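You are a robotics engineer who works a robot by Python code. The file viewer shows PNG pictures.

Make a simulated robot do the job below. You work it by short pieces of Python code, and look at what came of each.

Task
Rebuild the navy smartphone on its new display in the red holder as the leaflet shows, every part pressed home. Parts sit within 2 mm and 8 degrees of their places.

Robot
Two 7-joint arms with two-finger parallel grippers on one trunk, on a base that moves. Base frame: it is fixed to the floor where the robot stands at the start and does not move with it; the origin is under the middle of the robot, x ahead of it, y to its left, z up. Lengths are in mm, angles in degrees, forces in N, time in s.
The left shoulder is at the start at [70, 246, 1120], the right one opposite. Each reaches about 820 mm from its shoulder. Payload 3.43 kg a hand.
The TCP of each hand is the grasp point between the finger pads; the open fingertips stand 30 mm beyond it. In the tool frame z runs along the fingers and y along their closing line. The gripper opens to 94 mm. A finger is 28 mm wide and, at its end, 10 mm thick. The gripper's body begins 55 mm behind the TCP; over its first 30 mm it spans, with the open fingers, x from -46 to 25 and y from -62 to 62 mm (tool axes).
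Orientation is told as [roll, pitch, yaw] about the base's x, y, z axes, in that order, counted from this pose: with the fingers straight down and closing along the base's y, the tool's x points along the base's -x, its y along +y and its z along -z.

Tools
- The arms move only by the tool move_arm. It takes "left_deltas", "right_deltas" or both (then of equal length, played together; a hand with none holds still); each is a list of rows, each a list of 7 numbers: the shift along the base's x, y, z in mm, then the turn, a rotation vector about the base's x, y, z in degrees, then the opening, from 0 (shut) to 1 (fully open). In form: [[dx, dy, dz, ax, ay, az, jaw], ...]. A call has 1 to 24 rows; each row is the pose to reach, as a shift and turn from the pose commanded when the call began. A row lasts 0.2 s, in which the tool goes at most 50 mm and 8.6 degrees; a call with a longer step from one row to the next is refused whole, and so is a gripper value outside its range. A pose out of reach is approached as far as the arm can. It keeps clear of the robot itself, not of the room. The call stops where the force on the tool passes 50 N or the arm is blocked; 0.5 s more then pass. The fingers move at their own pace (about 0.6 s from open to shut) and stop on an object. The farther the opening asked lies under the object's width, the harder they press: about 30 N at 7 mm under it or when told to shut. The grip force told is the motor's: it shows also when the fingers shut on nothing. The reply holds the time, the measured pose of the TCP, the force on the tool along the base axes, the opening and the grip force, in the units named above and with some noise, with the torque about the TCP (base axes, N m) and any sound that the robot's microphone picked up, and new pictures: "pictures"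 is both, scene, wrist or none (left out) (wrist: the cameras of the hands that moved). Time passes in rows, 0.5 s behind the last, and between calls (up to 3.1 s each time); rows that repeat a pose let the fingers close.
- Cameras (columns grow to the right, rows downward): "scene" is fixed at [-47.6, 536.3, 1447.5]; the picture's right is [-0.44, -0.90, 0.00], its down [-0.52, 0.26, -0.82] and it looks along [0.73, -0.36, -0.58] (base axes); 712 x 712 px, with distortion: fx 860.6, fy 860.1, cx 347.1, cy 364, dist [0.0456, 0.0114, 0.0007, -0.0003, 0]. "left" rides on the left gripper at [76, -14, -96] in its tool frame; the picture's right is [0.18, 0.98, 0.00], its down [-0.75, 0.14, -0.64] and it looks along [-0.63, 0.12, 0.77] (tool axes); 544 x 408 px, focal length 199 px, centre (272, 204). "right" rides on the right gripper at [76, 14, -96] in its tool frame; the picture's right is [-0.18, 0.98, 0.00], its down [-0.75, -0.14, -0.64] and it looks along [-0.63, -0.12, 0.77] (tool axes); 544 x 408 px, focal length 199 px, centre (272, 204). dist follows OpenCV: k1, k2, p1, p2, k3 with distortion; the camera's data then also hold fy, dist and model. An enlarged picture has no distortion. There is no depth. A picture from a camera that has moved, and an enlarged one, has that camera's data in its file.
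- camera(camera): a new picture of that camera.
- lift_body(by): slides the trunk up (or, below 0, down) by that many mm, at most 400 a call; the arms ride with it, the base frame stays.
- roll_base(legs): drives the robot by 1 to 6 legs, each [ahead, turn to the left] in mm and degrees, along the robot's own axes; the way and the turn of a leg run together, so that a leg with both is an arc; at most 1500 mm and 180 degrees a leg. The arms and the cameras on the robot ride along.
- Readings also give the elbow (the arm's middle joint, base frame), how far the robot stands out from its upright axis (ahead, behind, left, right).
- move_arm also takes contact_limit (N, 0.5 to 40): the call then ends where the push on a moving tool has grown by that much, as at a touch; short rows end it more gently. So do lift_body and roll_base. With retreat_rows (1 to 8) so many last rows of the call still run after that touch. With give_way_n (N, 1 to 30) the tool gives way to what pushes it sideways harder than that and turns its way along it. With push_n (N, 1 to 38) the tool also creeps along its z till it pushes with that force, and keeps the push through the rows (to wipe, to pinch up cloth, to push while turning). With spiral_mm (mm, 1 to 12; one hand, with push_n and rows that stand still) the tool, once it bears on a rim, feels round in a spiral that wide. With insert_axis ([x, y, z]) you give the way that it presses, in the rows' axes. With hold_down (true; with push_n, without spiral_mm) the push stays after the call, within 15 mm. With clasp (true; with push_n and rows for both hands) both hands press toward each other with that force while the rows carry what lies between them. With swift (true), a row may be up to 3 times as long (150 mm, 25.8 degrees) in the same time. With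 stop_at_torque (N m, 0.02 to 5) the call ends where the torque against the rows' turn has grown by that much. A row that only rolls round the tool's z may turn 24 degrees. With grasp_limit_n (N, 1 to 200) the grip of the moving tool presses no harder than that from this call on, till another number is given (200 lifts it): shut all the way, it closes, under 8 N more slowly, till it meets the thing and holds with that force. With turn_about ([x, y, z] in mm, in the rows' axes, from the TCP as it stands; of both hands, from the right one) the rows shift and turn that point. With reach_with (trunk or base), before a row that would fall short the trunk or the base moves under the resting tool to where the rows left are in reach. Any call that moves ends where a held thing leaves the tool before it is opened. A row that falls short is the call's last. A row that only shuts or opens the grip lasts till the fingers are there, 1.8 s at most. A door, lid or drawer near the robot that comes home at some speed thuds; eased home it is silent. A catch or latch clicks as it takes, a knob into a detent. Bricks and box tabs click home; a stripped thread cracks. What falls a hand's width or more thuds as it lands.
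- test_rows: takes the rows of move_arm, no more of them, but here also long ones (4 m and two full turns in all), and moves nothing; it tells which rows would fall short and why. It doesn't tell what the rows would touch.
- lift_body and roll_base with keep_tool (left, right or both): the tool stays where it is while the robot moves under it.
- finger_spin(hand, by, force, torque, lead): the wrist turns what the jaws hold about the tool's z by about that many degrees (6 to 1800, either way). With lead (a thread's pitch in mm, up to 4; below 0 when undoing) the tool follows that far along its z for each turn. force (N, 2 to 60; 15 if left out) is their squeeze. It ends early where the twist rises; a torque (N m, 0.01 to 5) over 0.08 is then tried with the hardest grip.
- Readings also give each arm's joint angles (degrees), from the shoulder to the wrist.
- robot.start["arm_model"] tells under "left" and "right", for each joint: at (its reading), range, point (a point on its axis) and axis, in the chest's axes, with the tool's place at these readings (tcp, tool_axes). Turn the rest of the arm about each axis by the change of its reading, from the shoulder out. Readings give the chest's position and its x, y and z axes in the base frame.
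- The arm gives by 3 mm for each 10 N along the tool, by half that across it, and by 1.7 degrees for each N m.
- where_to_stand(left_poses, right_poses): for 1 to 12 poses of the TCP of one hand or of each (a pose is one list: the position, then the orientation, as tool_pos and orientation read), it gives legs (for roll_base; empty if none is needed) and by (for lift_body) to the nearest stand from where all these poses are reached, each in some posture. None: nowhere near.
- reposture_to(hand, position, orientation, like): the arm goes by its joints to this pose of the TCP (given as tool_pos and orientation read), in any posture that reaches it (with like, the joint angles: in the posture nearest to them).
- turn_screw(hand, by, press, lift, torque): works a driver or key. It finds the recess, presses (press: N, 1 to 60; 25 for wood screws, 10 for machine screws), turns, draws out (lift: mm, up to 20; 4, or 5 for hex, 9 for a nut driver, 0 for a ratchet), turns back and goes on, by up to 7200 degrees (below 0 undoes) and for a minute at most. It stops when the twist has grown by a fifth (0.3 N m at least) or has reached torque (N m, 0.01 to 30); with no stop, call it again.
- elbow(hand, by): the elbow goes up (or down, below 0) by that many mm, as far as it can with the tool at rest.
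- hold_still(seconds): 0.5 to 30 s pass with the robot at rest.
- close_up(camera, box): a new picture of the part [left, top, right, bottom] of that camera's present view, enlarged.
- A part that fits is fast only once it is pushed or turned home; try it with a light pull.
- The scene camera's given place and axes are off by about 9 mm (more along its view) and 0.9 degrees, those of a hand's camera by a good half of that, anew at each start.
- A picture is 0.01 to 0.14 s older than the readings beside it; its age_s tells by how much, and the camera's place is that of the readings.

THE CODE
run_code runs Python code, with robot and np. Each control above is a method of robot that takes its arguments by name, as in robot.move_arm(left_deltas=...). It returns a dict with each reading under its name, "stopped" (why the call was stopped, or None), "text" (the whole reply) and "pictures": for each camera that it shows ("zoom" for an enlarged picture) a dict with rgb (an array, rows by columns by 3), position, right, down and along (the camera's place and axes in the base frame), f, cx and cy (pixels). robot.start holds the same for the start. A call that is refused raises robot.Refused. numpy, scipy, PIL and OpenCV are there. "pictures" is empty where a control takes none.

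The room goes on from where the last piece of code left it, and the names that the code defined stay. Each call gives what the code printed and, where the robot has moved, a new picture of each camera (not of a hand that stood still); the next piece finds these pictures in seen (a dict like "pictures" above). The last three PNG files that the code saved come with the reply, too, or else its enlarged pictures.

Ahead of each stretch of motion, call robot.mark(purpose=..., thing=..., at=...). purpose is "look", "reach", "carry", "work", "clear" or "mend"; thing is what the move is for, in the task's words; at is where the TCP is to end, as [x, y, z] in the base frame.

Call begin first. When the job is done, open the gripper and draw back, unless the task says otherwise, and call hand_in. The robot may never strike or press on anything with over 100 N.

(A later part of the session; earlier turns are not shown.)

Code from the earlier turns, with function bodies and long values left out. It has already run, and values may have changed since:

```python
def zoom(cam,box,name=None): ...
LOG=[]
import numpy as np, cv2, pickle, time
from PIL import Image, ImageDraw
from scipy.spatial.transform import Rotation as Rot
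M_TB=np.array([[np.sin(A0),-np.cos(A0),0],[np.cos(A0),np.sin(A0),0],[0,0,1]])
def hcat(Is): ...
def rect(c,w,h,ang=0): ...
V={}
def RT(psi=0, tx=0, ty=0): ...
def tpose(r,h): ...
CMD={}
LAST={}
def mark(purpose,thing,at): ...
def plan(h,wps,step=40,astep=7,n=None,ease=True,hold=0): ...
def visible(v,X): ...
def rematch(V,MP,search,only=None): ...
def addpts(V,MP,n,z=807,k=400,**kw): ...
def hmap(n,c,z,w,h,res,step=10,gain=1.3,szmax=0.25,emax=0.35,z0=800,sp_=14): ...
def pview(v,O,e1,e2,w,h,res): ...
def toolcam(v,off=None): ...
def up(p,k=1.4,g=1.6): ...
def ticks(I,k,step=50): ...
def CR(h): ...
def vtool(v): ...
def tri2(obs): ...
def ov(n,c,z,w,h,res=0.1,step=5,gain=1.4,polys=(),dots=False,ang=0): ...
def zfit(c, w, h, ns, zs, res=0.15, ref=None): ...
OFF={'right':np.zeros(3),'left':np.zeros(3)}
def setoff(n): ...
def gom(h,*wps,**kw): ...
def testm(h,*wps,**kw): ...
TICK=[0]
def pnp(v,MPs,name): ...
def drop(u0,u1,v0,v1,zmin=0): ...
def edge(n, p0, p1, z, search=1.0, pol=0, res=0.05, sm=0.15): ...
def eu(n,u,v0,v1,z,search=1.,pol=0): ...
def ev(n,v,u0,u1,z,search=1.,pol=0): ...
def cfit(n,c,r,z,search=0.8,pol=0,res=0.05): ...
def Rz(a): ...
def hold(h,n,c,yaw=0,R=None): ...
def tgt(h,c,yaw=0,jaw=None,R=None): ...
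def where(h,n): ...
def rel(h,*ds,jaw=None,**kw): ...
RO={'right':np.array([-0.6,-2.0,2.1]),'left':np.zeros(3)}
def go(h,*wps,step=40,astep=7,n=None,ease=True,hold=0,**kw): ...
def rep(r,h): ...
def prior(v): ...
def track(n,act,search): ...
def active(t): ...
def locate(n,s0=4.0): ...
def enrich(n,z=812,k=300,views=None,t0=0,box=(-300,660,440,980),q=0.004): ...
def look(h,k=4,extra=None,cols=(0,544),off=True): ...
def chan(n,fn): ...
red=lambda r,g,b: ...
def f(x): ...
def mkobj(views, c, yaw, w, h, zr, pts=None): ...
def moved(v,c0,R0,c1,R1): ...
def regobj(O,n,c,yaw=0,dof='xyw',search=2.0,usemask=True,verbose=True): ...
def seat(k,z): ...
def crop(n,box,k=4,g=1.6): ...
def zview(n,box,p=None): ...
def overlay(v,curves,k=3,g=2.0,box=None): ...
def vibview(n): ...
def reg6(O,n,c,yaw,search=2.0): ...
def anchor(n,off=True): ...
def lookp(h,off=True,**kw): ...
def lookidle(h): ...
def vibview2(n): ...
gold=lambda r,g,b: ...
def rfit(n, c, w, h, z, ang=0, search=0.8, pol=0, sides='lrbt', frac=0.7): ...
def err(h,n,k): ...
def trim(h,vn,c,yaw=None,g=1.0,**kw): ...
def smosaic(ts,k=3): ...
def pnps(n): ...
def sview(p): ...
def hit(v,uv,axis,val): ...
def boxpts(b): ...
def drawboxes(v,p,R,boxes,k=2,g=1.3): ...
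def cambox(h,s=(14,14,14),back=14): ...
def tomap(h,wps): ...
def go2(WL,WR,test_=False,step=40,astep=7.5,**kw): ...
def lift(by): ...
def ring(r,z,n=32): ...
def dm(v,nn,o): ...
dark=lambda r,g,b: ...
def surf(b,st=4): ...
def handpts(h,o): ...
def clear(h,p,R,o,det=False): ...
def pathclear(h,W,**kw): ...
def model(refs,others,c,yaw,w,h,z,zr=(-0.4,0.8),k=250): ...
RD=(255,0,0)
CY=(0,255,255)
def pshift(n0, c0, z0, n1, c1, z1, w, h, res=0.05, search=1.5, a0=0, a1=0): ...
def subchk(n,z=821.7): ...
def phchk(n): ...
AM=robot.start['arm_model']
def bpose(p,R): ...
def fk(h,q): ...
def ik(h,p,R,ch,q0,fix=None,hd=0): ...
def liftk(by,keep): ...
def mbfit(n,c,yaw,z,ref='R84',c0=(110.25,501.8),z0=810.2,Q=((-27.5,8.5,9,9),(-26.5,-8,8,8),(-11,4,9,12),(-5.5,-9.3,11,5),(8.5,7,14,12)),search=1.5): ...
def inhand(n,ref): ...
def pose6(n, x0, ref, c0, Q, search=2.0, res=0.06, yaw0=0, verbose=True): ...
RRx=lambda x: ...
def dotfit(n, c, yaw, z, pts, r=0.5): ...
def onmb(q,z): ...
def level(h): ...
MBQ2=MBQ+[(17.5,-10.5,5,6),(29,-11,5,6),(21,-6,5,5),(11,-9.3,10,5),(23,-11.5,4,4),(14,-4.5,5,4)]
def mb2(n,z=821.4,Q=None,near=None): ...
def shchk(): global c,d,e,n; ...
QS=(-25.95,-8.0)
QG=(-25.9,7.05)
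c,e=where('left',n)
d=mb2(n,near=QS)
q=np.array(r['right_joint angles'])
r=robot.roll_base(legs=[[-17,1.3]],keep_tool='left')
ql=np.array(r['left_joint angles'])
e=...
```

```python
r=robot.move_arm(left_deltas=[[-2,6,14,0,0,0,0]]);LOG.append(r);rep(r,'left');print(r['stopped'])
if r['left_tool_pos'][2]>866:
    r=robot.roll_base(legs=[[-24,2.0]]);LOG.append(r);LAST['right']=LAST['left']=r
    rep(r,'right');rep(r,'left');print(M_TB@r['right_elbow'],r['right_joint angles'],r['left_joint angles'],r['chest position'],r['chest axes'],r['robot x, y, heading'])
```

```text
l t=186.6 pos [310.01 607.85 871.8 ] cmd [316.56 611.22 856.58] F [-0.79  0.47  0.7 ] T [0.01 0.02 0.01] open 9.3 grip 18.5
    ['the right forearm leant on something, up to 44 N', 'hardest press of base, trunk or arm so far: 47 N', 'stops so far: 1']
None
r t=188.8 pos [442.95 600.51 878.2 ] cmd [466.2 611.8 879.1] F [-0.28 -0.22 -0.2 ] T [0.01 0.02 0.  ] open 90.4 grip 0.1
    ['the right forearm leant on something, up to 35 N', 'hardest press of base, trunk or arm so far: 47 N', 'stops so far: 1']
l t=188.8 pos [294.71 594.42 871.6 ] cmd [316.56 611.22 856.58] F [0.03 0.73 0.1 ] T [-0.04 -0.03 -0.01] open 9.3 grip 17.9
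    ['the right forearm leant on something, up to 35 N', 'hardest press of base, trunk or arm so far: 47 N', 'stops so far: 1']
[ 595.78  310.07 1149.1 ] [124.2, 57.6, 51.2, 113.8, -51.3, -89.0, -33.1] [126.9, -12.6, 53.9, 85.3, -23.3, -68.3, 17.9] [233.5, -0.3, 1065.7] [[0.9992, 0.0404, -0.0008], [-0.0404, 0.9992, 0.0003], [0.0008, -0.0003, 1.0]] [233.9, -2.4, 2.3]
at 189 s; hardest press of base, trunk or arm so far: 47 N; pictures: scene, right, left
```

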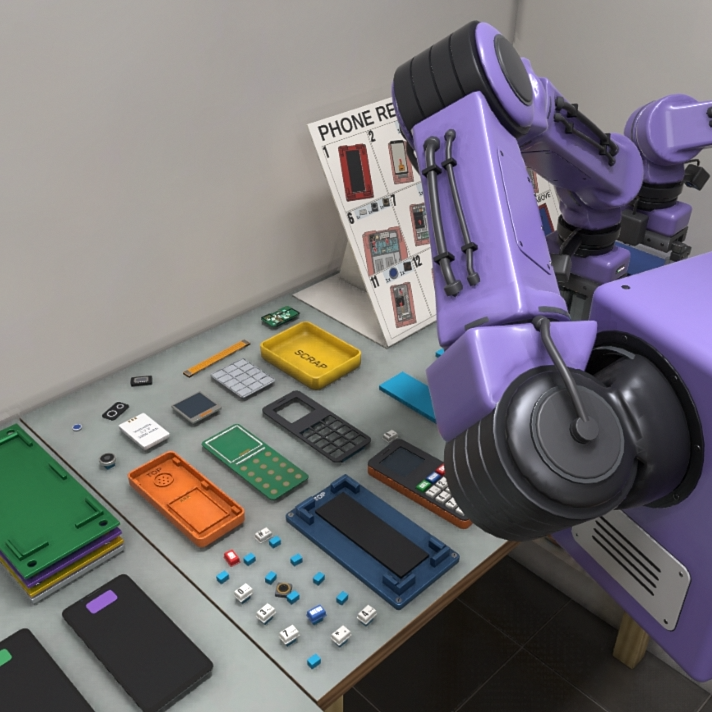

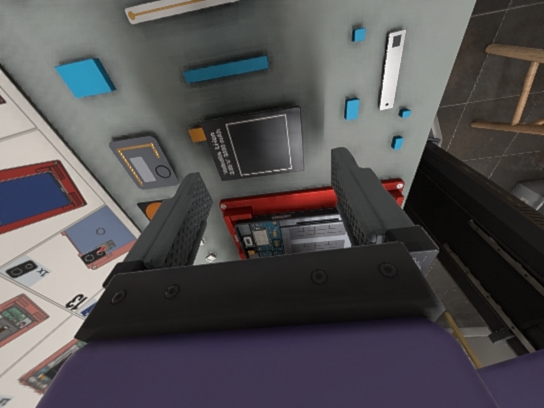

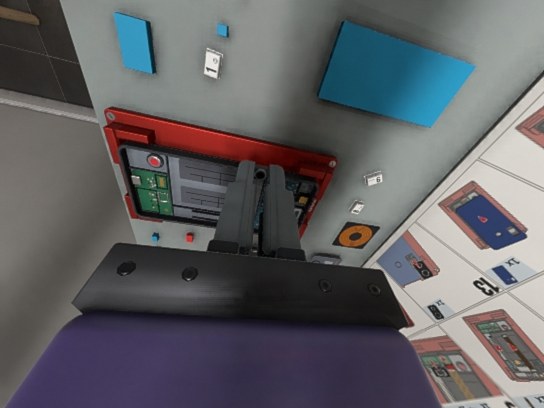

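```python
r=robot.elbow(hand='right',by=120);LOG.append(r);LAST['right']=LAST['left']=r
def resync(h):
    p,R=tpose(LOG[-1],h);CMD[h]['p']=p-RO[h];CMD[h]['R']=R
resync('left');resync('right')
rep(r,'right');print(M_TB@r['right_elbow'],r['right_joint angles'],r['left_joint angles'],r['chest position'],r['chest axes'])
a=look('right');n=lookp('left')
p,R,_=tgt('left',onmb(QS,826.4),0);print(p);testm('left',(p+[0,0,8],R,0),(p-[0,0,6],R,0))
p2=onmb(QG,855)+[6,0,0];testm('left',(p2,RT(-90),0))
Image.new('RGB',(8,8)).save('a.png')
```

```text
r t=190.3 pos [443.2  600.01 878.5 ] cmd [443.8  602.01 877.9 ] F [-0.47 -1.11 -0.9 ] T [-0.01 -0.01 -0.02] open 90.4 grip 0.1
    ['hardest press of base, trunk or arm so far: 47 N', 'stops so far: 1']
[ 509.74  333.93 1267.3 ] [148.5, 31.4, 17.0, 113.9, -32.9, -58.8, -57.3] [127.0, -12.6, 53.9, 85.3, -23.3, -68.3, 18.0] [233.0, -0.5, 1065.6] [[0.9992, 0.0403, -0.0002], [-0.0403, 0.9992, 0.0006], [0.0002, -0.0006, 1.0]]
R108 pts 127 res 0.31 TCP [446.19 598.29 881.5 ] ori [-0.31 -0.59 92.01] OFF [ 2.38 -3.72  3.6 ]
L12 pts 51 res 0.20 TCP [298.03 591.9  874.16] ori [ -0.09   0.16 -87.51] OFF [ 0.66 -6.5   5.06]
  phone pts 110 res 0.16 seen at [ 0.48 -0.54 -0.02  0.01 -0.01 -0.16] TCP [297.49 592.33 874.18] [ -0.1    0.16 -87.35] OFF [ 0.13 -6.07  5.08]
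[319.44 608.29 853.58]
2 every row is in reach
2 every row is in reach
at 190 s; hardest press of base, trunk or arm so far: 47 N; pictures: scene, a.png
```

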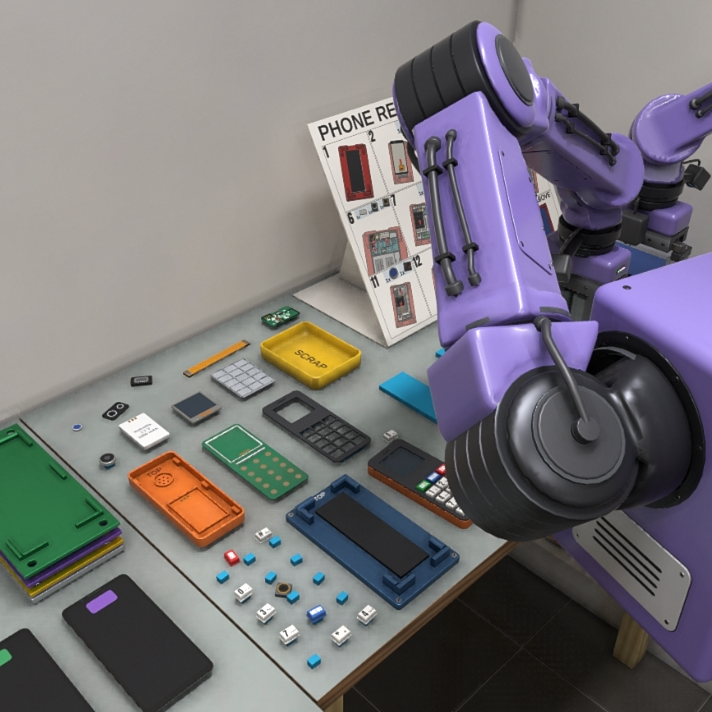

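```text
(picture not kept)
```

```python
mark('carry','small silver camera',(319.4,608.3,853.5))
p,R,_=tgt('left',onmb(QS,832.5),0)
r=gom('left',(p+[-4,-3,9],R,0),(p,R,0),step=12,hold=1)
def camchk(Q,w,zs,rr):
    global n,c,e,d
    n=lookp('left',off=OFFOK);c,e=where('left',n);d=mb2(n,Q=MBQ2+[(-29,-11,4,4),(-32.5,-8.5,3,4),(-28,13,6,4),(-5,-9,8,5),(-1,-3.5,8,4)]);print(c,e,'ERR',c-onmb(Q,zs),LOG[-1]['left_joint angles'])
    print('lens',cfit(n,c[:2],rr,c[2],0.6))
    hcat([ov(n,c[:2]+[3,0],c[2]-1.3,32,30,0.04,2,1.8,polys=[(rect(c[:2],w,w,e[2]),RD)]),ov(n,c[:2]+[3,0],822.5,32,30,0.04,2,1.8,polys=[(rect(onmb(Q,0)[:2],w+0.75,w+0.75),CY)])]).save('a.png')
OFFOK=True;camchk(QS,10,826.4,3.33)
```

```text
l t=192.5 pos [311.23 609.98 857.4 ] cmd [319.31 614.36 854.6 ] F [0.38 0.19 0.5 ] T [ 0.02  0.03 -0.04] open 9.3 grip 18.8
    ['hardest press of base, trunk or arm so far: 47 N', 'stops so far: 1']
L13 pts 52 res 0.26 TCP [313.85 607.7  860.79] ori [ -0.14   0.16 -89.98] OFF [-5.46 -6.66  6.19]
  phone pts 168 res 0.22 seen at [ 0.5  -0.56 -0.06  0.04 -0.02 -0.15] TCP [313.25 608.22 860.82] [ -0.16   0.12 -89.82] OFF [-6.06 -6.14  6.22]
L13 2 board offset [0.1  0.16] spread [0.04 0.03]
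[307.82 608.48 833.66] [0.12 0.16 0.23] ERR [-6.26 -0.04  7.26] [122.5, -15.3, 52.7, 78.2, -23.3, -70.2, 13.9]
lens [307.84 608.49   3.34   0.  ]
at 193 s; hardest press of base, trunk or arm so far: 47 N; pictures: scene, left, a.png
```

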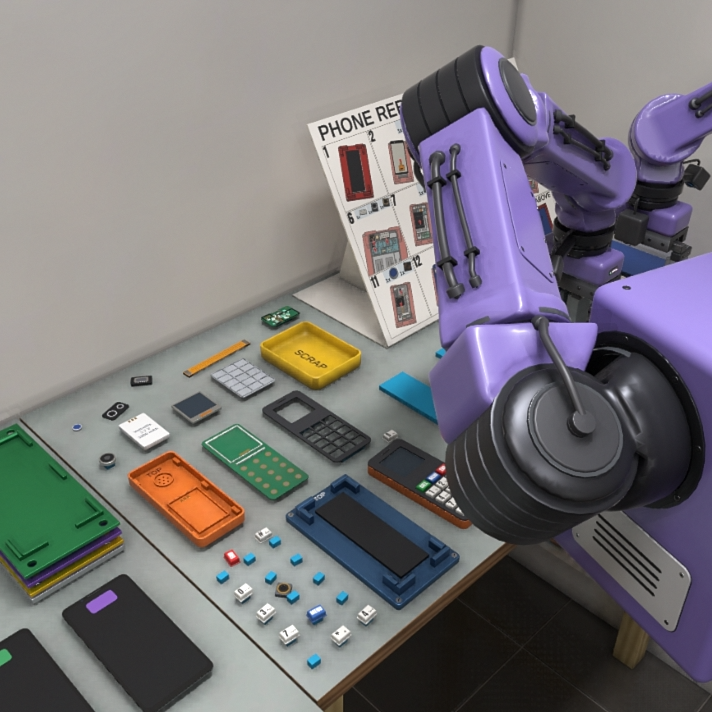

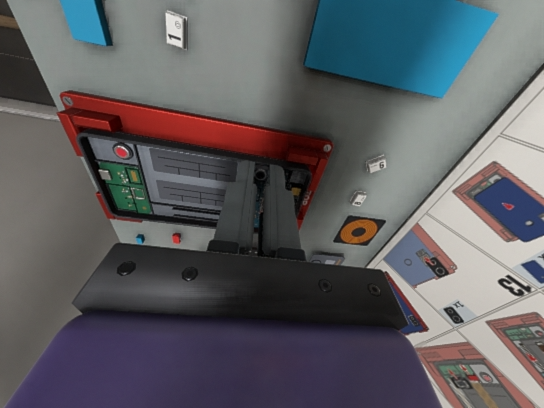

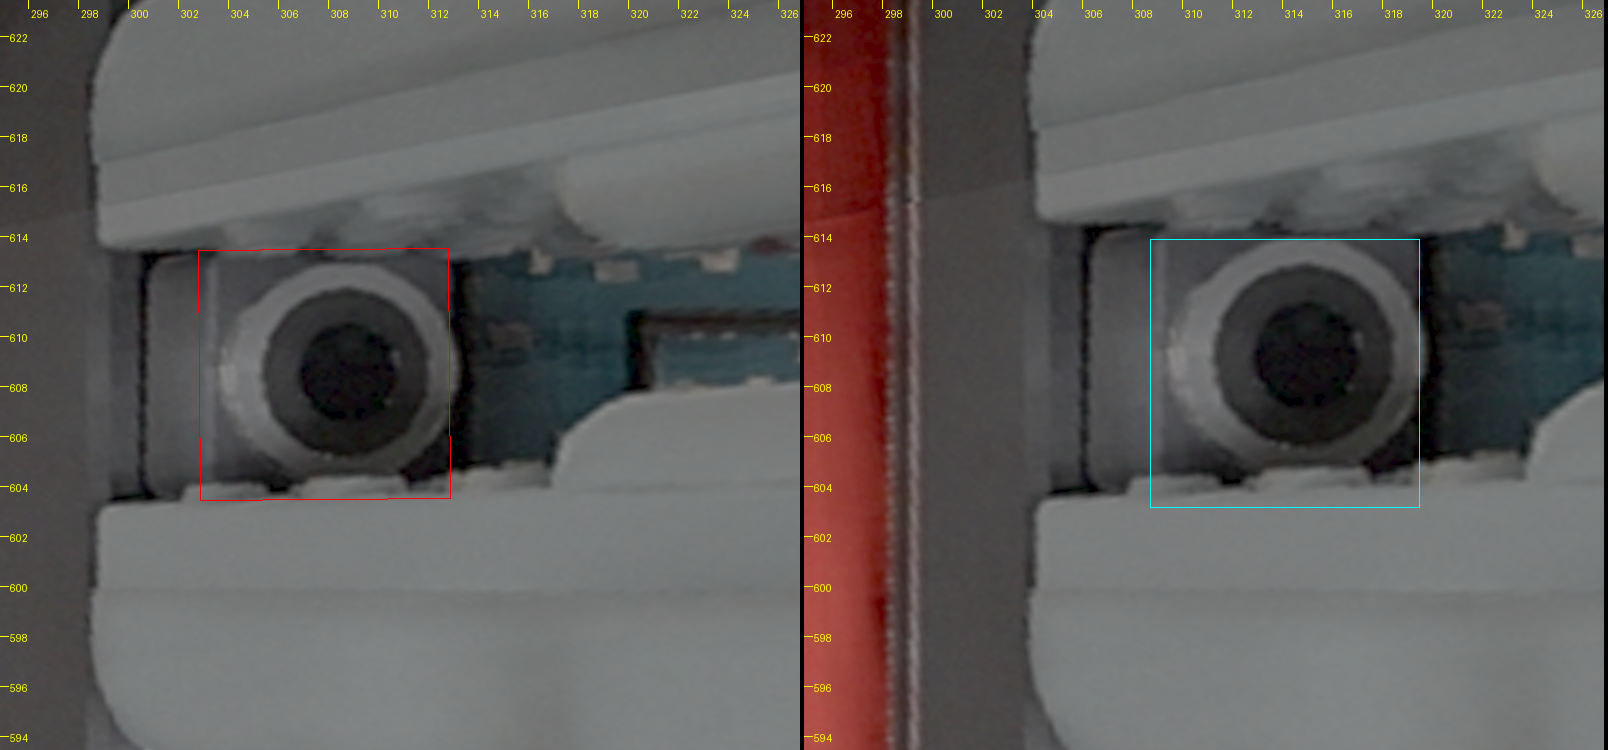

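```python
print(LOG[-1]['text'])
p,R,_=tgt('left',onmb(QS,833.0),0);testm('left',(p,R,0))
r=gom('left',(p,R,0),n=2,hold=1)
camchk(QS,10,826.4,3.33)
```

```text
time_s: 192.5
left_tool_pos: [676.3, -107.5, 857.4]
left_orientation: [0.1, 0.0, -72.0]
left_contact_force: [0.3, -0.3, 0.5]
left_ft_torque: [0.03, -0.01, -0.04]
left_opening: 9.3
left_grip_force: 18.8
left_joint angles: [122.5, -15.3, 52.7, 78.2, -23.3, -70.2, 13.9]
left_elbow: [537.4, 159.4, 1198.4]
right_tool_pos: [707.5, -235.5, 878.7]
right_orientation: [-0.5, 0.2, 110.1]
right_contact_force: [-0.2, 0.5, 0.3]
right_ft_torque: [-0.01, -0.01, 0.02]
right_opening: 90.4
right_grip_force: 0.0
right_joint angles: [148.4, 31.5, 17.1, 113.8, -33.0, -58.9, -57.2]
right_elbow: [475.1, -381.6, 1267.3]
left joints allow a turn about the tool's z of: [220.0, -30.0]
trunk travel left (down, up): [-646.0, 194.0]
robot x, y, heading: [234.0, -2.4, 2.3]
stands out: [526.0, 272.0, 313.0, 465.0]
chest position: [233.9, -0.6, 1065.9]
chest axes: [[0.9992, 0.0404, -0.0001], [-0.0404, 0.9992, 0.0], [0.0001, 0.0, 1.0]]
hardest press of base, trunk or arm so far: 47 N
stops so far: 1
1 every row is in reach
l t=193.3 pos [317.43 609.65 857.5 ] cmd [325.5  614.44 853.96] F [ 0.26 -0.5  -0.9 ] T [-0.    0.03  0.01] open 9.3 grip 18.1
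    ['hardest press of base, trunk or arm so far: 47 N', 'stops so far: 1']
L14 pts 55 res 0.22 TCP [320.05 608.46 860.54] ori [  0.16  -0.25 -90.42] OFF [-5.45 -5.98  6.59]
  phone pts 168 res 0.21 seen at [ 0.49 -0.55 -0.05  0.05 -0.03 -0.16] TCP [319.46 608.98 860.57] [  0.13  -0.3  -90.26] OFF [-6.04 -5.46  6.61]
L14 3 board offset [0.   0.13] spread [0.04 0.06]
[314.16 609.09 833.37] [-0.3  -0.13 -0.2 ] ERR [0.08 0.56 6.97] [121.6, -15.9, 52.9, 76.4, -22.9, -70.9, 13.2]
lens [314.18 609.09   3.35   0.  ]
at 193 s; hardest press of base, trunk or arm so far: 47 N; pictures: scene, left, a.png
```

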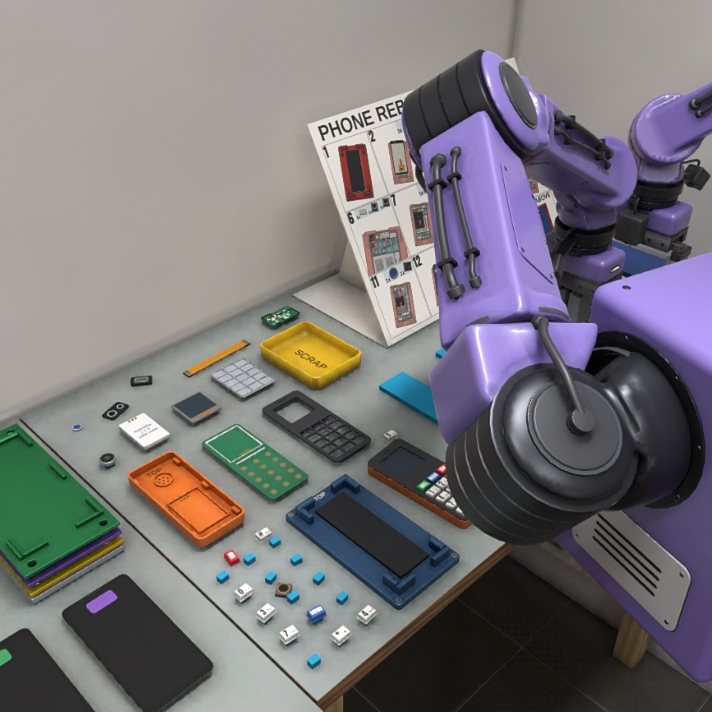

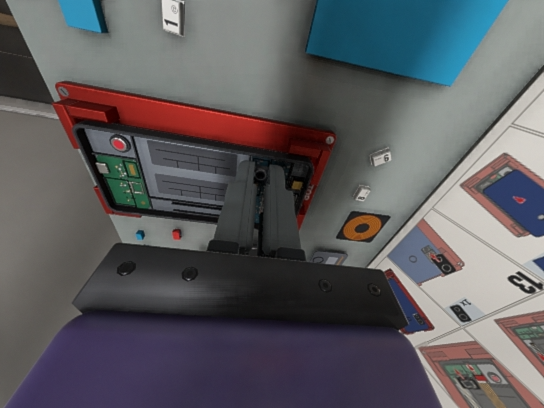

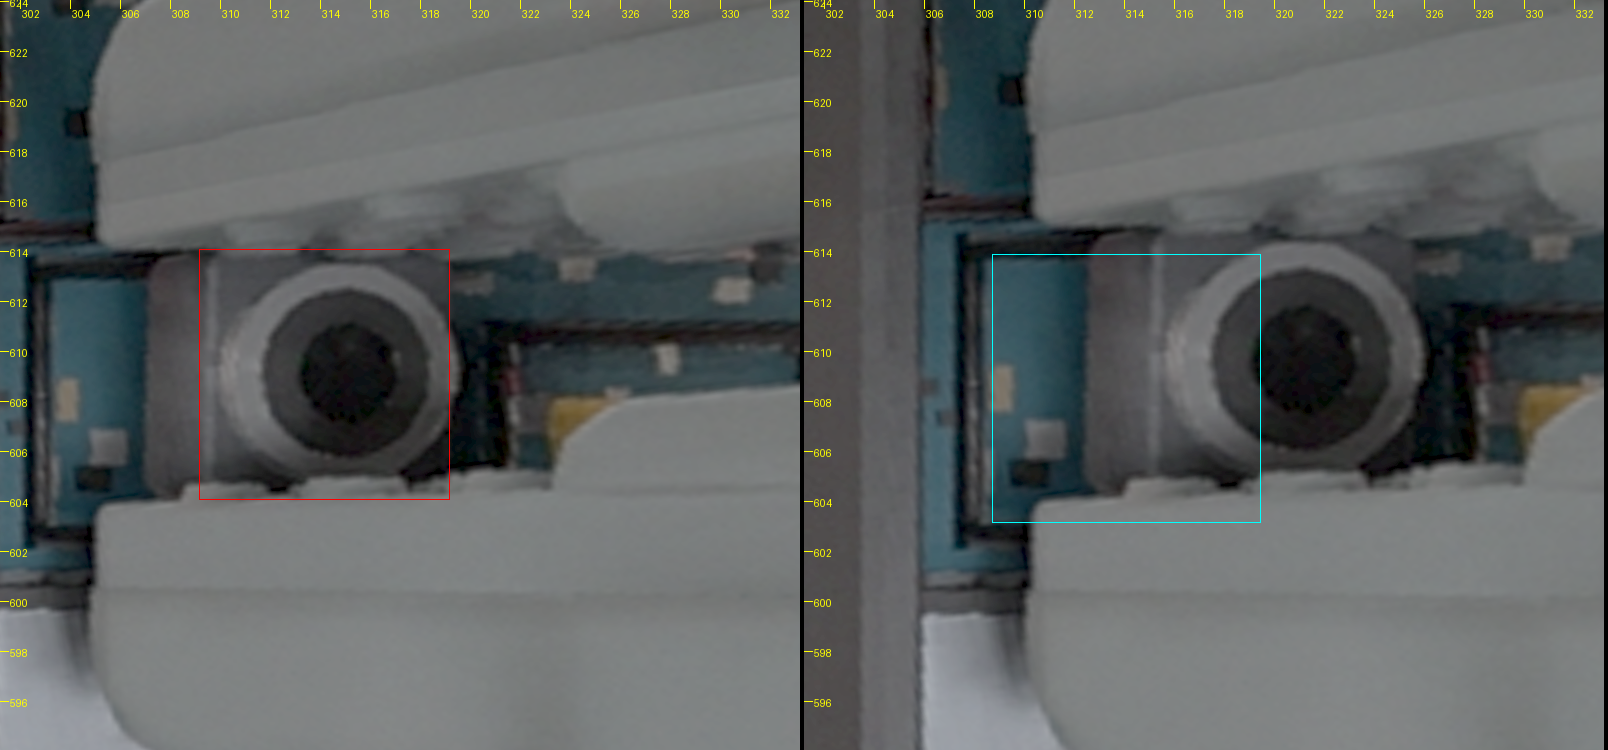

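```python
dd=np.array([-5.6,-0.3,0.7]);CMD['left']['p']=CMD['left']['p']+dd;OFF['left']=OFF['left']-dd
QS=(-26.04,-7.93);QG=(-25.98,7.12)
r=rel('left',(-0.1,-0.3,-2),(-0.1,-0.3,-5.2),n=3,hold=1)
camchk(QS,10,826.4,3.33)
```

```text
l t=194.2 pos [317.23 610.66 853.2 ] cmd [319.8  613.84 849.46] F [ 0.86 -0.59  0.  ] T [-0.03  0.02  0.  ] open 9.3 grip 18.4
    ['hardest press of base, trunk or arm so far: 47 N', 'stops so far: 1']
L15 pts 47 res 0.22 TCP [320.04 608.1  855.49] ori [  0.16  -0.21 -90.47] OFF [ 0.24 -5.74  6.03]
  phone pts 167 res 0.22 seen at [ 0.52 -0.56 -0.08  0.06 -0.03 -0.16] TCP [319.43 608.64 855.54] [  0.13  -0.27 -90.31] OFF [-0.37 -5.2   6.08]
L15 2 board offset [0.09 0.06] spread [0.02 0.  ]
[314.13 608.76 828.34] [-0.27 -0.13 -0.25] ERR [0.14 0.17 1.94] [121.2, -16.2, 52.5, 76.4, -23.3, -70.2, 13.0]
lens [314.15 608.77   3.34   0.01]
at 194 s; hardest press of base, trunk or arm so far: 47 N; pictures: scene, left, a.png
```

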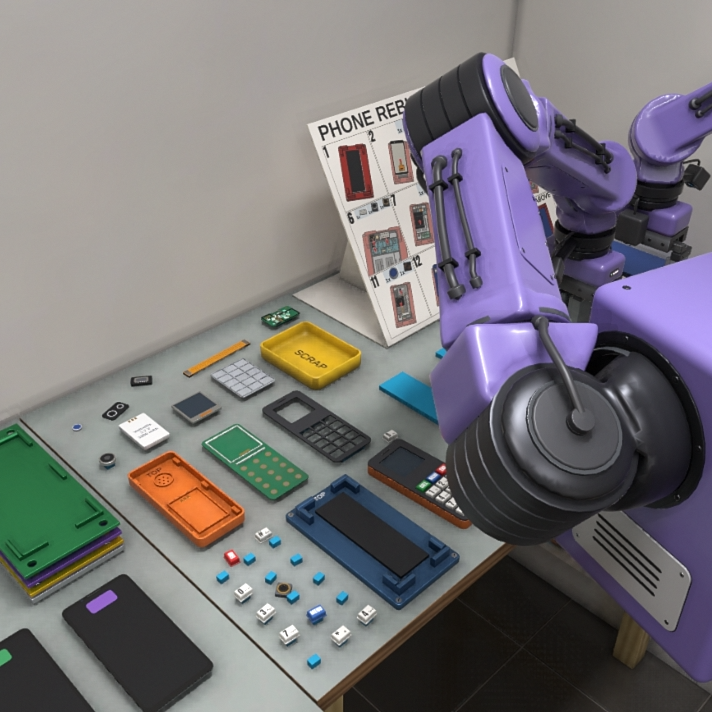

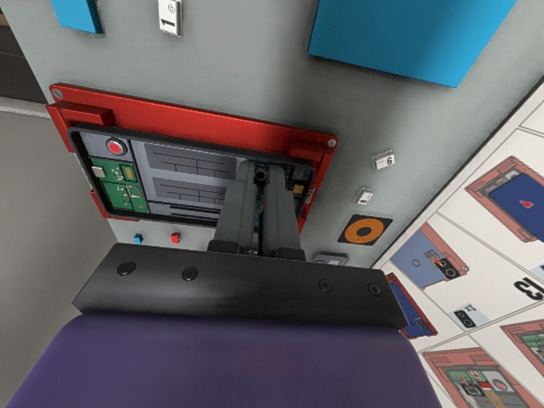

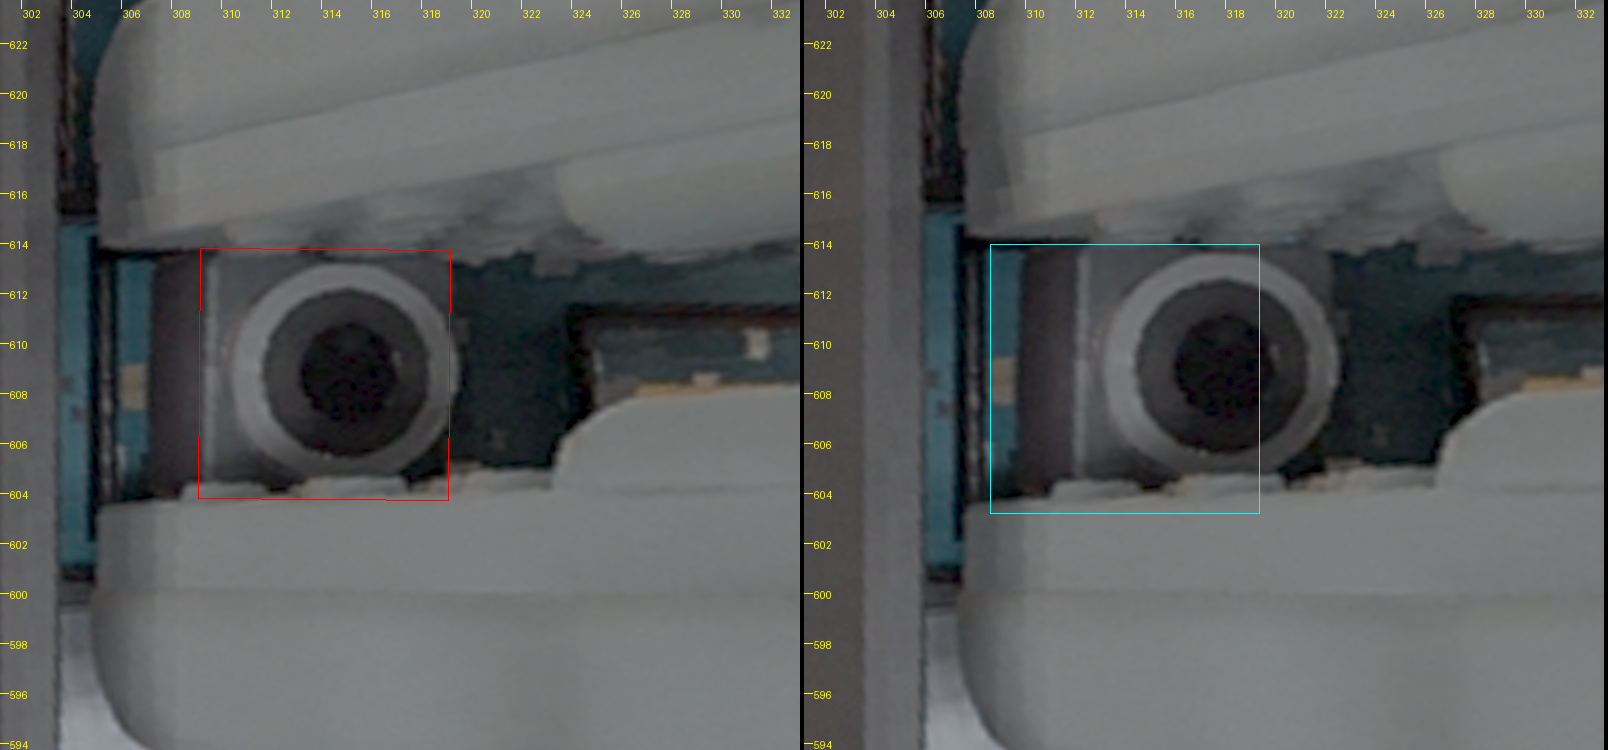

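```python
r=rel('left',(-0.15,-0.1,-2.0),n=3,hold=2);print(r['left_mean force'])
OFFOK=False;camchk(QS,10,826.4,3.33)
```

```text
l t=195.3 pos [317.56 609.08 851.1 ] cmd [319.65 613.74 847.46] F [-0.73  0.97  3.2 ] T [0.03 0.02 0.  ] open 9.3 grip 18.3
    ['heard: snap', 'hardest press of base, trunk or arm so far: 47 N', 'stops so far: 1']
[0.96, -0.1, 2.81]
L16 pts 49 res 0.24 TCP [319.82 607.71 853.98] ori [  0.2   -0.16 -90.45] OFF [ 0.17 -6.02  6.52]
  phone pts 167 res 0.21 seen at [ 0.55 -0.57 -0.21  0.02 -0.03 -0.16] TCP [319.18 608.24 854.19] [  0.17  -0.18 -90.29] OFF [-0.47 -5.5   6.74]
L16 2 board offset [0.08 0.03] spread [0.02 0.01]
[313.9 608.4 827. ] [-0.18 -0.17 -0.23] ERR [-0.09 -0.19  0.6 ] [121.1, -16.3, 52.4, 76.5, -23.5, -69.8, 13.0]
lens [313.92 608.41   3.35   0.  ]
at 195 s; hardest press of base, trunk or arm so far: 47 N; pictures: scene, a.png
```

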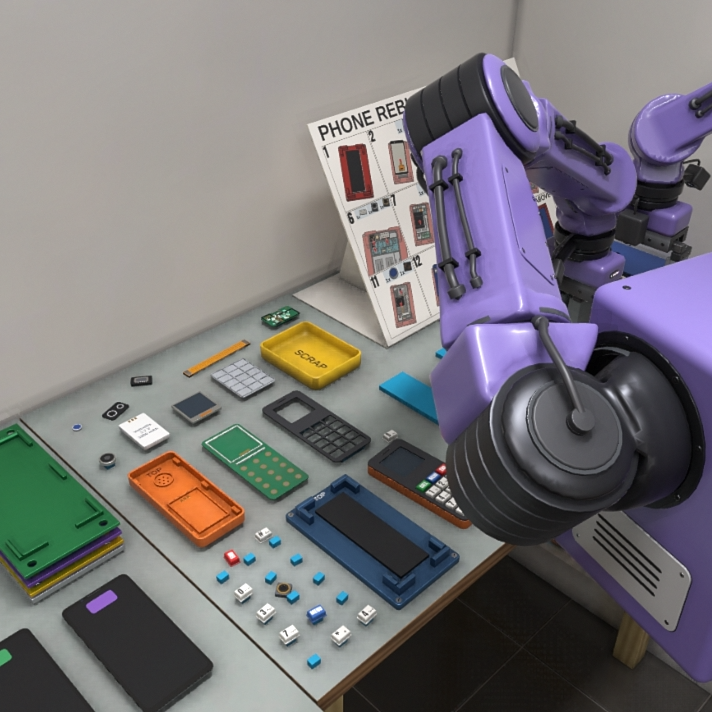

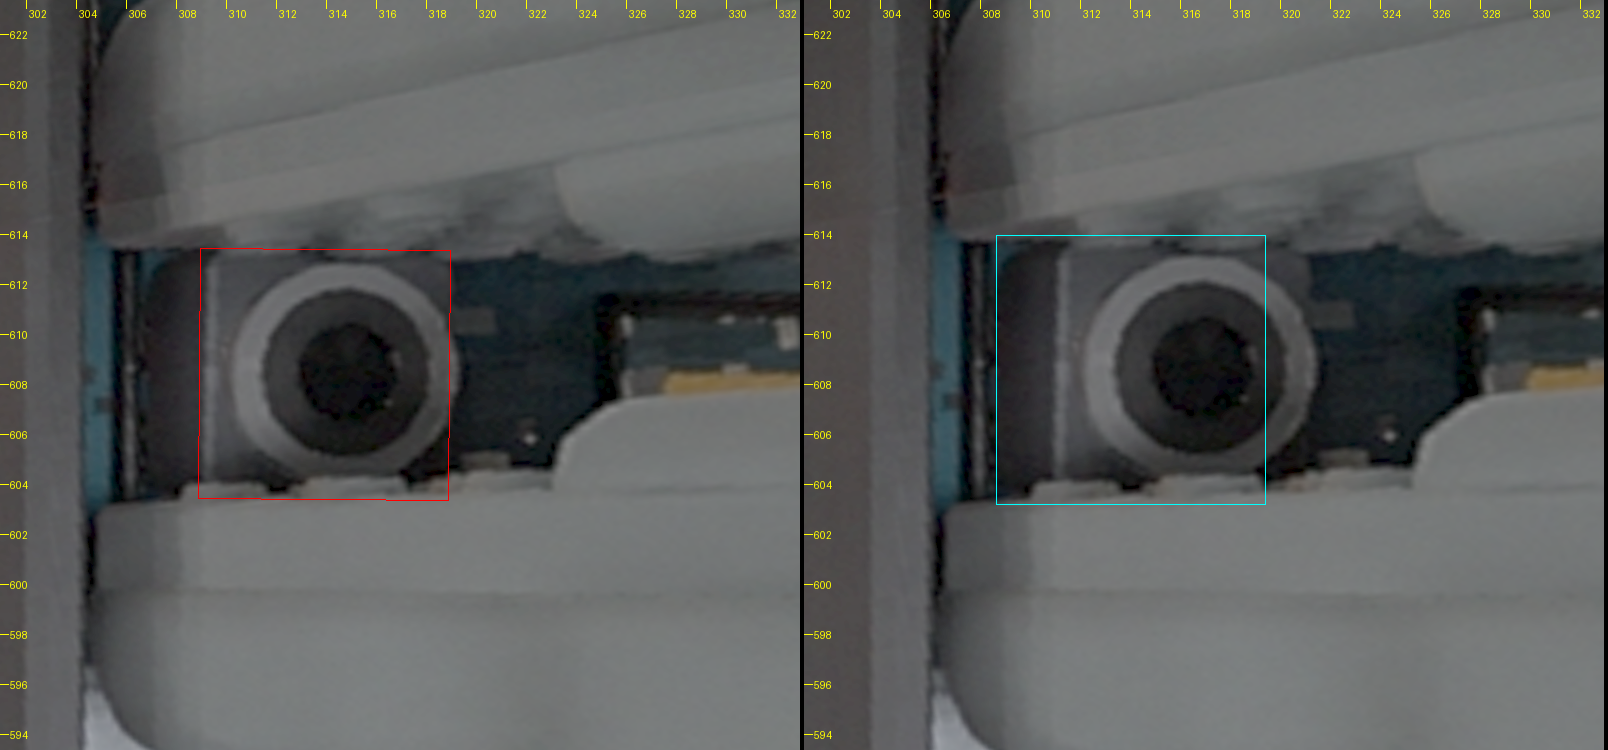

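```python
cand=[k for k in V if 'img' in V[k] and 'o' in V[k] and visible(V[k],np.array([[-195.,563,805]])).all()]
cs=sorted(cand,key=lambda k:np.linalg.norm(V[k]['o']-[-195,563,805]))[:3];print([(k,np.round(V[k]['o'])) for k in cs])
z=zoom('scene',[60,415,160,515]);sv=sview(z);print(sv['o'])
V['_s']=sv
hcat([ov(k,(-195,563),806,70,70,0.12,10,1.4) for k in cs[:2]+['_s']]).save('a.png');del V['_s']
```

```text
[('L0', array([-106.,  501., 1220.]))]
[-526.55  135.67 1436.18]
at 195 s; hardest press of base, trunk or arm so far: 47 N; pictures: a.png
```

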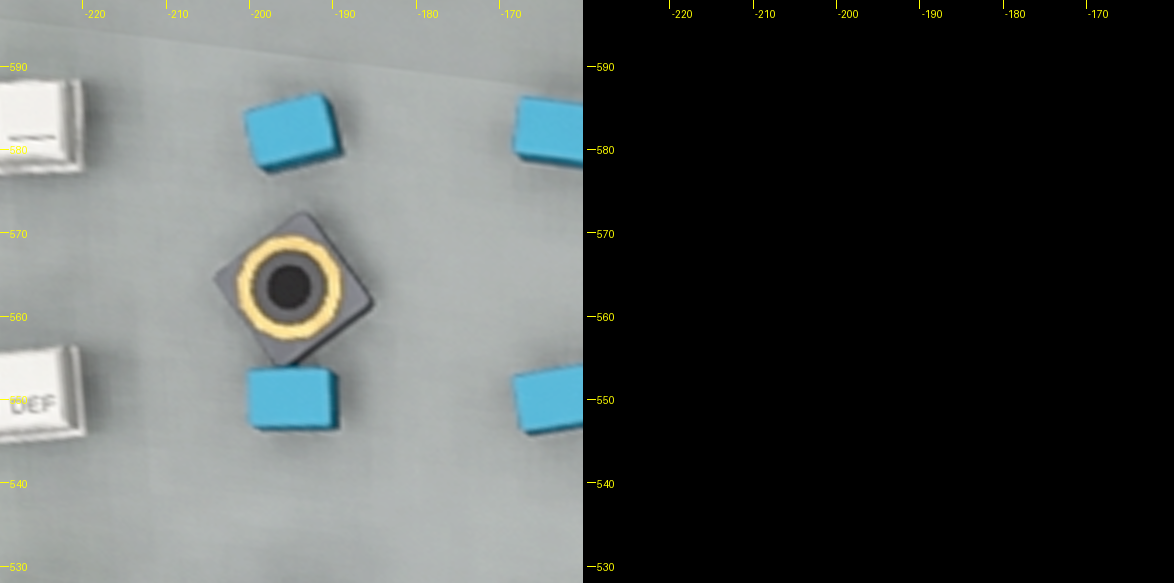

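```python
OFF['left']=np.array([-0.4,-5.3,6.1])
mark('work','small silver camera',(319.5,608.5,857.5))
r=go('left',(CMD['left']['p']+[0,0,0.7],None,13.5),n=2,ease=False)
r=gom('left',((319.5,608.5,859.6),None,13),((319.8,608.5,860),None,0),n=3,ease=False,hold=1)
r=rel('left',(0,0,-5.5),n=4,ease=False,hold=2)
n=lookp('left',off=False)
ov(n,(317,610),825,36,30,0.05,2,1.8).save('a.png')
```

```text
l t=196.1 pos [317.65 609.05 850.9 ] cmd [319.65 613.74 848.16] F [-0.2   0.69 -0.1 ] T [ 0.    0.   -0.01] open 13.0 grip 0.0
    ['hardest press of base, trunk or arm so far: 47 N', 'stops so far: 1']
l t=197.5 pos [318.15 609.94 858.  ] cmd [320.2 613.8 853.9] F [-1.04  0.02  0.3 ] T [ 0.03 -0.02  0.01] open 0.0 grip 15.9
    ['hardest press of base, trunk or arm so far: 47 N', 'stops so far: 1']
l t=198.8 pos [316.47 610.27 854.8 ] cmd [320.2 613.8 848.4] F [-0.66 -0.42  7.1 ] T [-0.    0.09  0.  ] open 0.0 grip 16.7
    ['hardest press of base, trunk or arm so far: 47 N', 'stops so far: 1']
L17 pts 45 res 0.24 TCP [320.67 608.1  857.76] ori [  0.1   -0.14 -90.44] OFF [ 0.47 -5.7   9.36]
  phone pts 177 res 0.22 seen at [ 0.51 -0.49 -0.09 -0.03 -0.18 -0.17] TCP [320.15 608.52 857.93] [ -0.08  -0.11 -90.26] OFF [-0.05 -5.28  9.53]
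at 199 s; hardest press of base, trunk or arm so far: 47 N; pictures: scene, left, a.png
```

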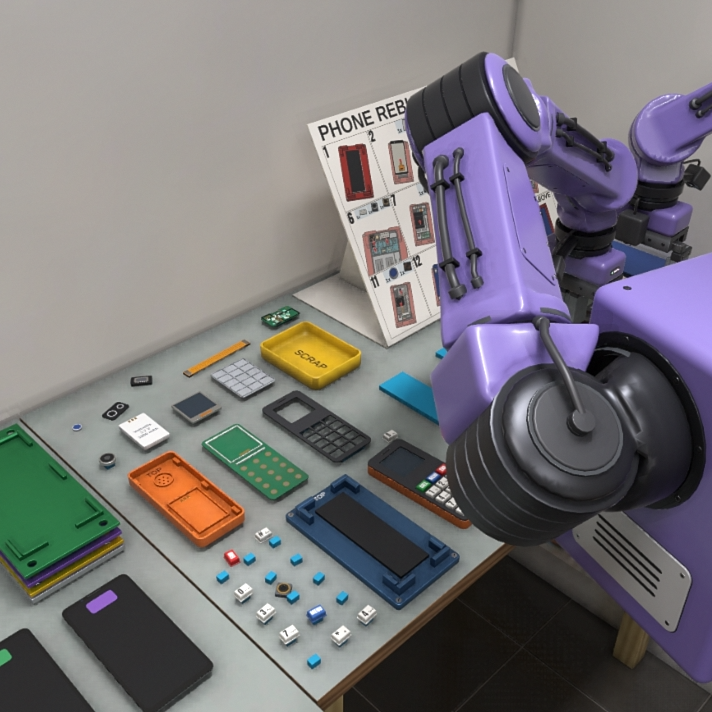

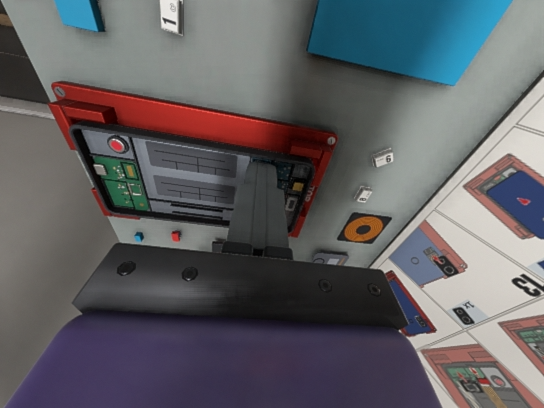

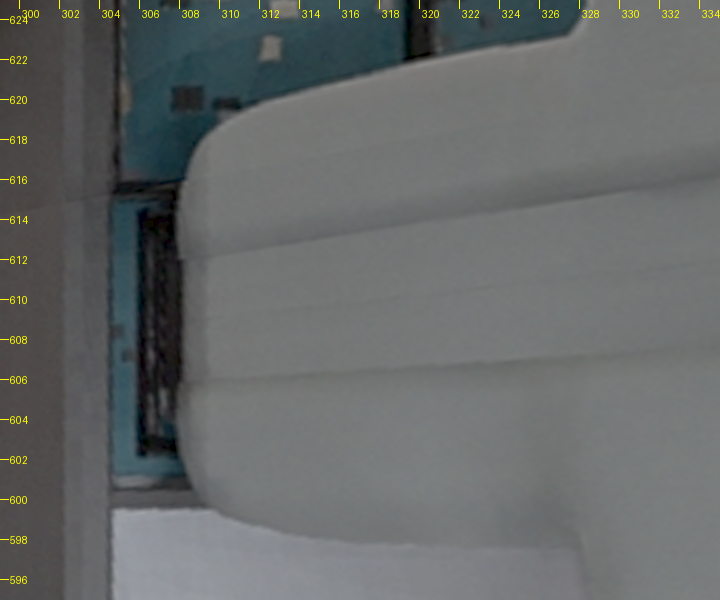

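```python
def predq(h,W,r0=None,c=None,step=40,astep=7,wq=None):
    r0=r0 or LOG[-1];q=np.array(r0[h+'_joint angles']);ch=np.array(r0['chest position']);hd=r0['robot x, y, heading'][2]
    keep=CMD[h]
    if c: CMD[h]=c
    rows,_=plan(h,tomap(h,W),step,astep);c=CMD[h];CMD[h]=keep
    p0,R0,_=fk(h,q);B=Rz(hd);out=[]
    for row in rows:
        pb=p0+B.T@row[:3];Rb=B.T@Rot.from_rotvec(np.radians(row[3:6])).as_matrix()@B@R0
        for it in range(6):
            def f(x):
                a,b,_=fk(h,x);return np.r_[pb-a,np.degrees(Rot.from_matrix(Rb@b.T).as_rotvec())*5]
            f0=f(q);J=np.array([(f0-f(q+0.01*e))/0.01 for e in np.eye(7)]).T;q=q+np.linalg.pinv(J)@f0
        out.append(np.r_[M_TB@(B@fk(h,q)[2][3]+ch),q])
    return np.array(out)
r0=[x for x in LOG if x['time_s']==179.3][0]
c0=dict(p=np.array([347.8,622.9,845.8]),R=RT(0),j=0)
np.set_printoptions(suppress=True,linewidth=160)
print(r0['right_joint angles'],M_TB@r0['right_elbow'])
print(predq('right',[((349.5,620,866),RT(0),0),((390,616,884),RT(15),20),((458,610,890),RT(70),70),((468,609,882),RT(90),90)],r0,c0)[[0,5,10,-1]].round(0))
for a in('R107','R108'):
    print(a,rfit(a,(452.7,608.3),55,78.6,813.7,0,1.0),rfit(a,(452.6,603.8),47.2,47.2,813.7,0,0.4))
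print('top',zfit((452,637),42,14,['R107','R108','R106','R89'],np.arange(812,815.5,0.05),0.12),'tab',zfit((471.3,656),13,9,['R107','R108','R106','R99'],np.arange(810,816,0.05),0.1))
hcat([ov(a,(470,650),813.7,30,30,0.06,5,1.7) for a in('R108','R106','R51')]).save('a.png')
```

```text
[130.5, 30.6, 41.3, 115.6, -47.2, -65.6, 62.1] [ 526.19  399.76 1216.6 ]
[[ 527.  390. 1224.  133.   32.   43.  116.  -44.  -69.   60.]
 [ 573.  345. 1196.  132.   46.   44.  115.  -46.  -80.   27.]
 [ 594.  323. 1169.  128.   54.   48.  114.  -48.  -87.   -6.]
 [ 604.  315. 1150.  124.   57.   52.  113.  -50.  -90.  -33.]]
R107 [452.56 608.27  54.75  78.66   0.24] [452.52 603.77  47.63  47.66   0.31]
R108 [453.2  608.36  56.16  78.16   0.12] [452.51 603.74  47.68  47.68   0.27]
top (814.9, 0.26) tab (812.65, 0.55)
at 199 s; hardest press of base, trunk or arm so far: 47 N; pictures: a.png
```

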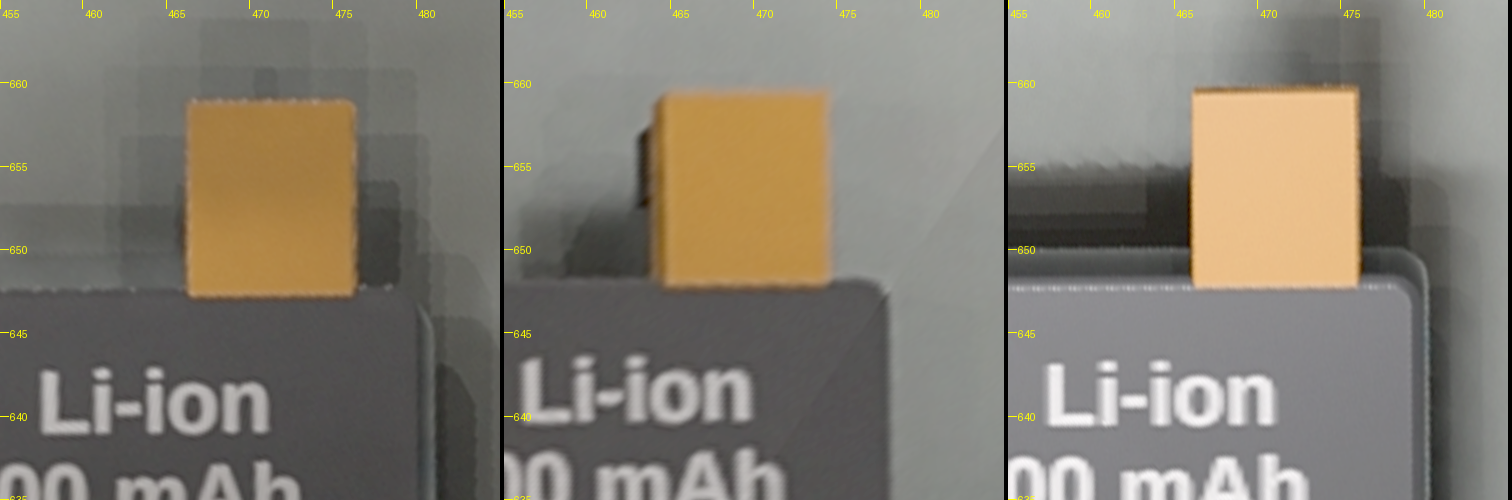

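```python
OFF['left']=np.array([1.5,-4.5,5.5])
WL=[((320,608.5,868),RT(-90),0),((250,600,895),RT(-102),10),((-150,563,890),RT(-170),24),((-194.7,559,851),RT(-180),25)]
testm('left',*WL);print(predq('left',WL)[[0,5,10,-1]].round(0))
testm('left',((320,608.5,868),RT(-90),0),((318,620.5,858),RT(-128),12))
print(V['L0']['o'],len([m for m in active(TICK[0]) if -300<m['X'][0]<-80 and 460<m['X'][1]<700]))
```

```text
16 left hand would fall short: row 11, 12, 13, 14, 15, 16 (row 11: joint 4 at its end (1 is at the shoulder); short by 38.0 mm and 6.0 degrees; the last pose is in reach with the trunk moved by 150.0 mm; with reach_with the robot looks for a place from which the rows are in reach)
[[   9.  559. 1207.  124.  -14.   54.   79.  -22.  -72.   12.]
 [-155.  578. 1254.  135.   18.   53.  120.  -38.  -67.  -10.]
 [-378.  502. 1164.  153.   68.   31.  148.  -51.  -89.  -44.]
 [-374.  315.  890.  144.  138.   40.  152.  -37. -168.  -61.]]
7 every row is in reach
[-106.31  501.27 1219.59] 0
at 199 s; hardest press of base, trunk or arm so far: 47 N; pictures: scene
```

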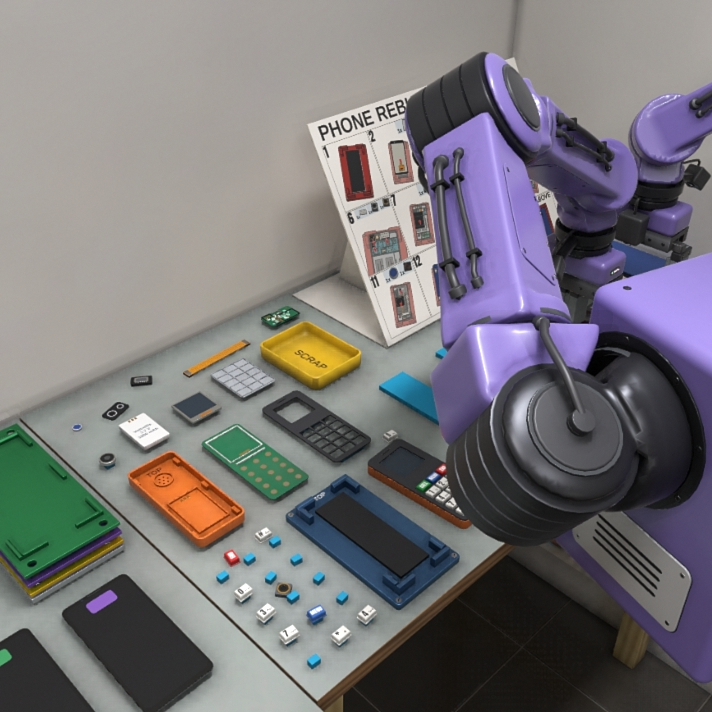

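```python
r0=dict(LOG[-1])
for dz in(110,140,170):
    r1=dict(r0);r1['chest position']=list(np.array(r0['chest position'])+[0,0,dz]);c=dict(CMD['left']);c['p']=c['p']+[0,0,dz+3]
    W=[((100,590,930),RT(-125),10),((-150,563,890),RT(-170),24),((-194.7,559,838),RT(-180),25)]
    o=predq('left',W,r1,c);print(dz,o[[0,5,10,-1]].round(0))
    r2=dict(r1);r2['left_joint angles']=list(o[-1,3:]);c2=dict(p=np.array([-194.7,559,838])-OFF['left'],R=RT(-180),j=0)
    print(predq('left',[((-180,563,880),RT(-175),0),((280,615,890),RT(-132),0),((318,620,857),RT(-128),0)],r2,c2)[[5,-1]].round(0))
```

```text
110 [[  -1.  568. 1314.  123.  -12.   52.   84.  -27.  -67.    9.]
 [-130.  592. 1345.  130.   14.   45.  121.  -50.  -54.  -11.]
 [-323.  539. 1316.  146.   51.   14.  146.  -77.  -58.  -49.]
 [-392.  467. 1284.  171.   64.  -38.  143. -101.  -48.  -96.]]
[[-362.  539. 1241.  130.   65.   25.  144.  -84.  -72.  -54.]
 [  16.  597. 1198.   98.  -13.   57.   70.  -49.  -72.  -17.]]
140 [[   2.  568. 1340.  123.  -12.   52.   83.  -27.  -67.   10.]
 [-101.  597. 1363.  127.    8.   43.  117.  -51.  -50.   -9.]
 [-254.  577. 1361.  137.   36.   18.  142.  -82.  -45.  -38.]
 [-361.  517. 1316.  149.   58.  -24.  139. -112.  -37.  -86.]]
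[[-299.  574. 1322.  133.   47.   15.  141.  -91.  -50.  -52.]
 [  29.  589. 1218.   96.  -17.   51.   67.  -47.  -66.  -21.]]
170 [[   4.  568. 1367.  122.  -13.   52.   83.  -27.  -66.   10.]
 [ -82.  601. 1380.  124.    5.   41.  115.  -54.  -46.   -8.]
 [-208.  596. 1389.  132.   27.   17.  138.  -90.  -36.  -32.]
 [-318.  567. 1339.  132.   49.  -15.  135. -127.  -28.  -69.]]
[[-239.  599. 1365.  128.   34.   11.  137. -100.  -36.  -45.]
 [  39.  581. 1233.   94.  -20.   47.   63.  -46.  -62.  -24.]]
at 199 s; hardest press of base, trunk or arm so far: 47 N; pictures: none, as the robot has not moved
```

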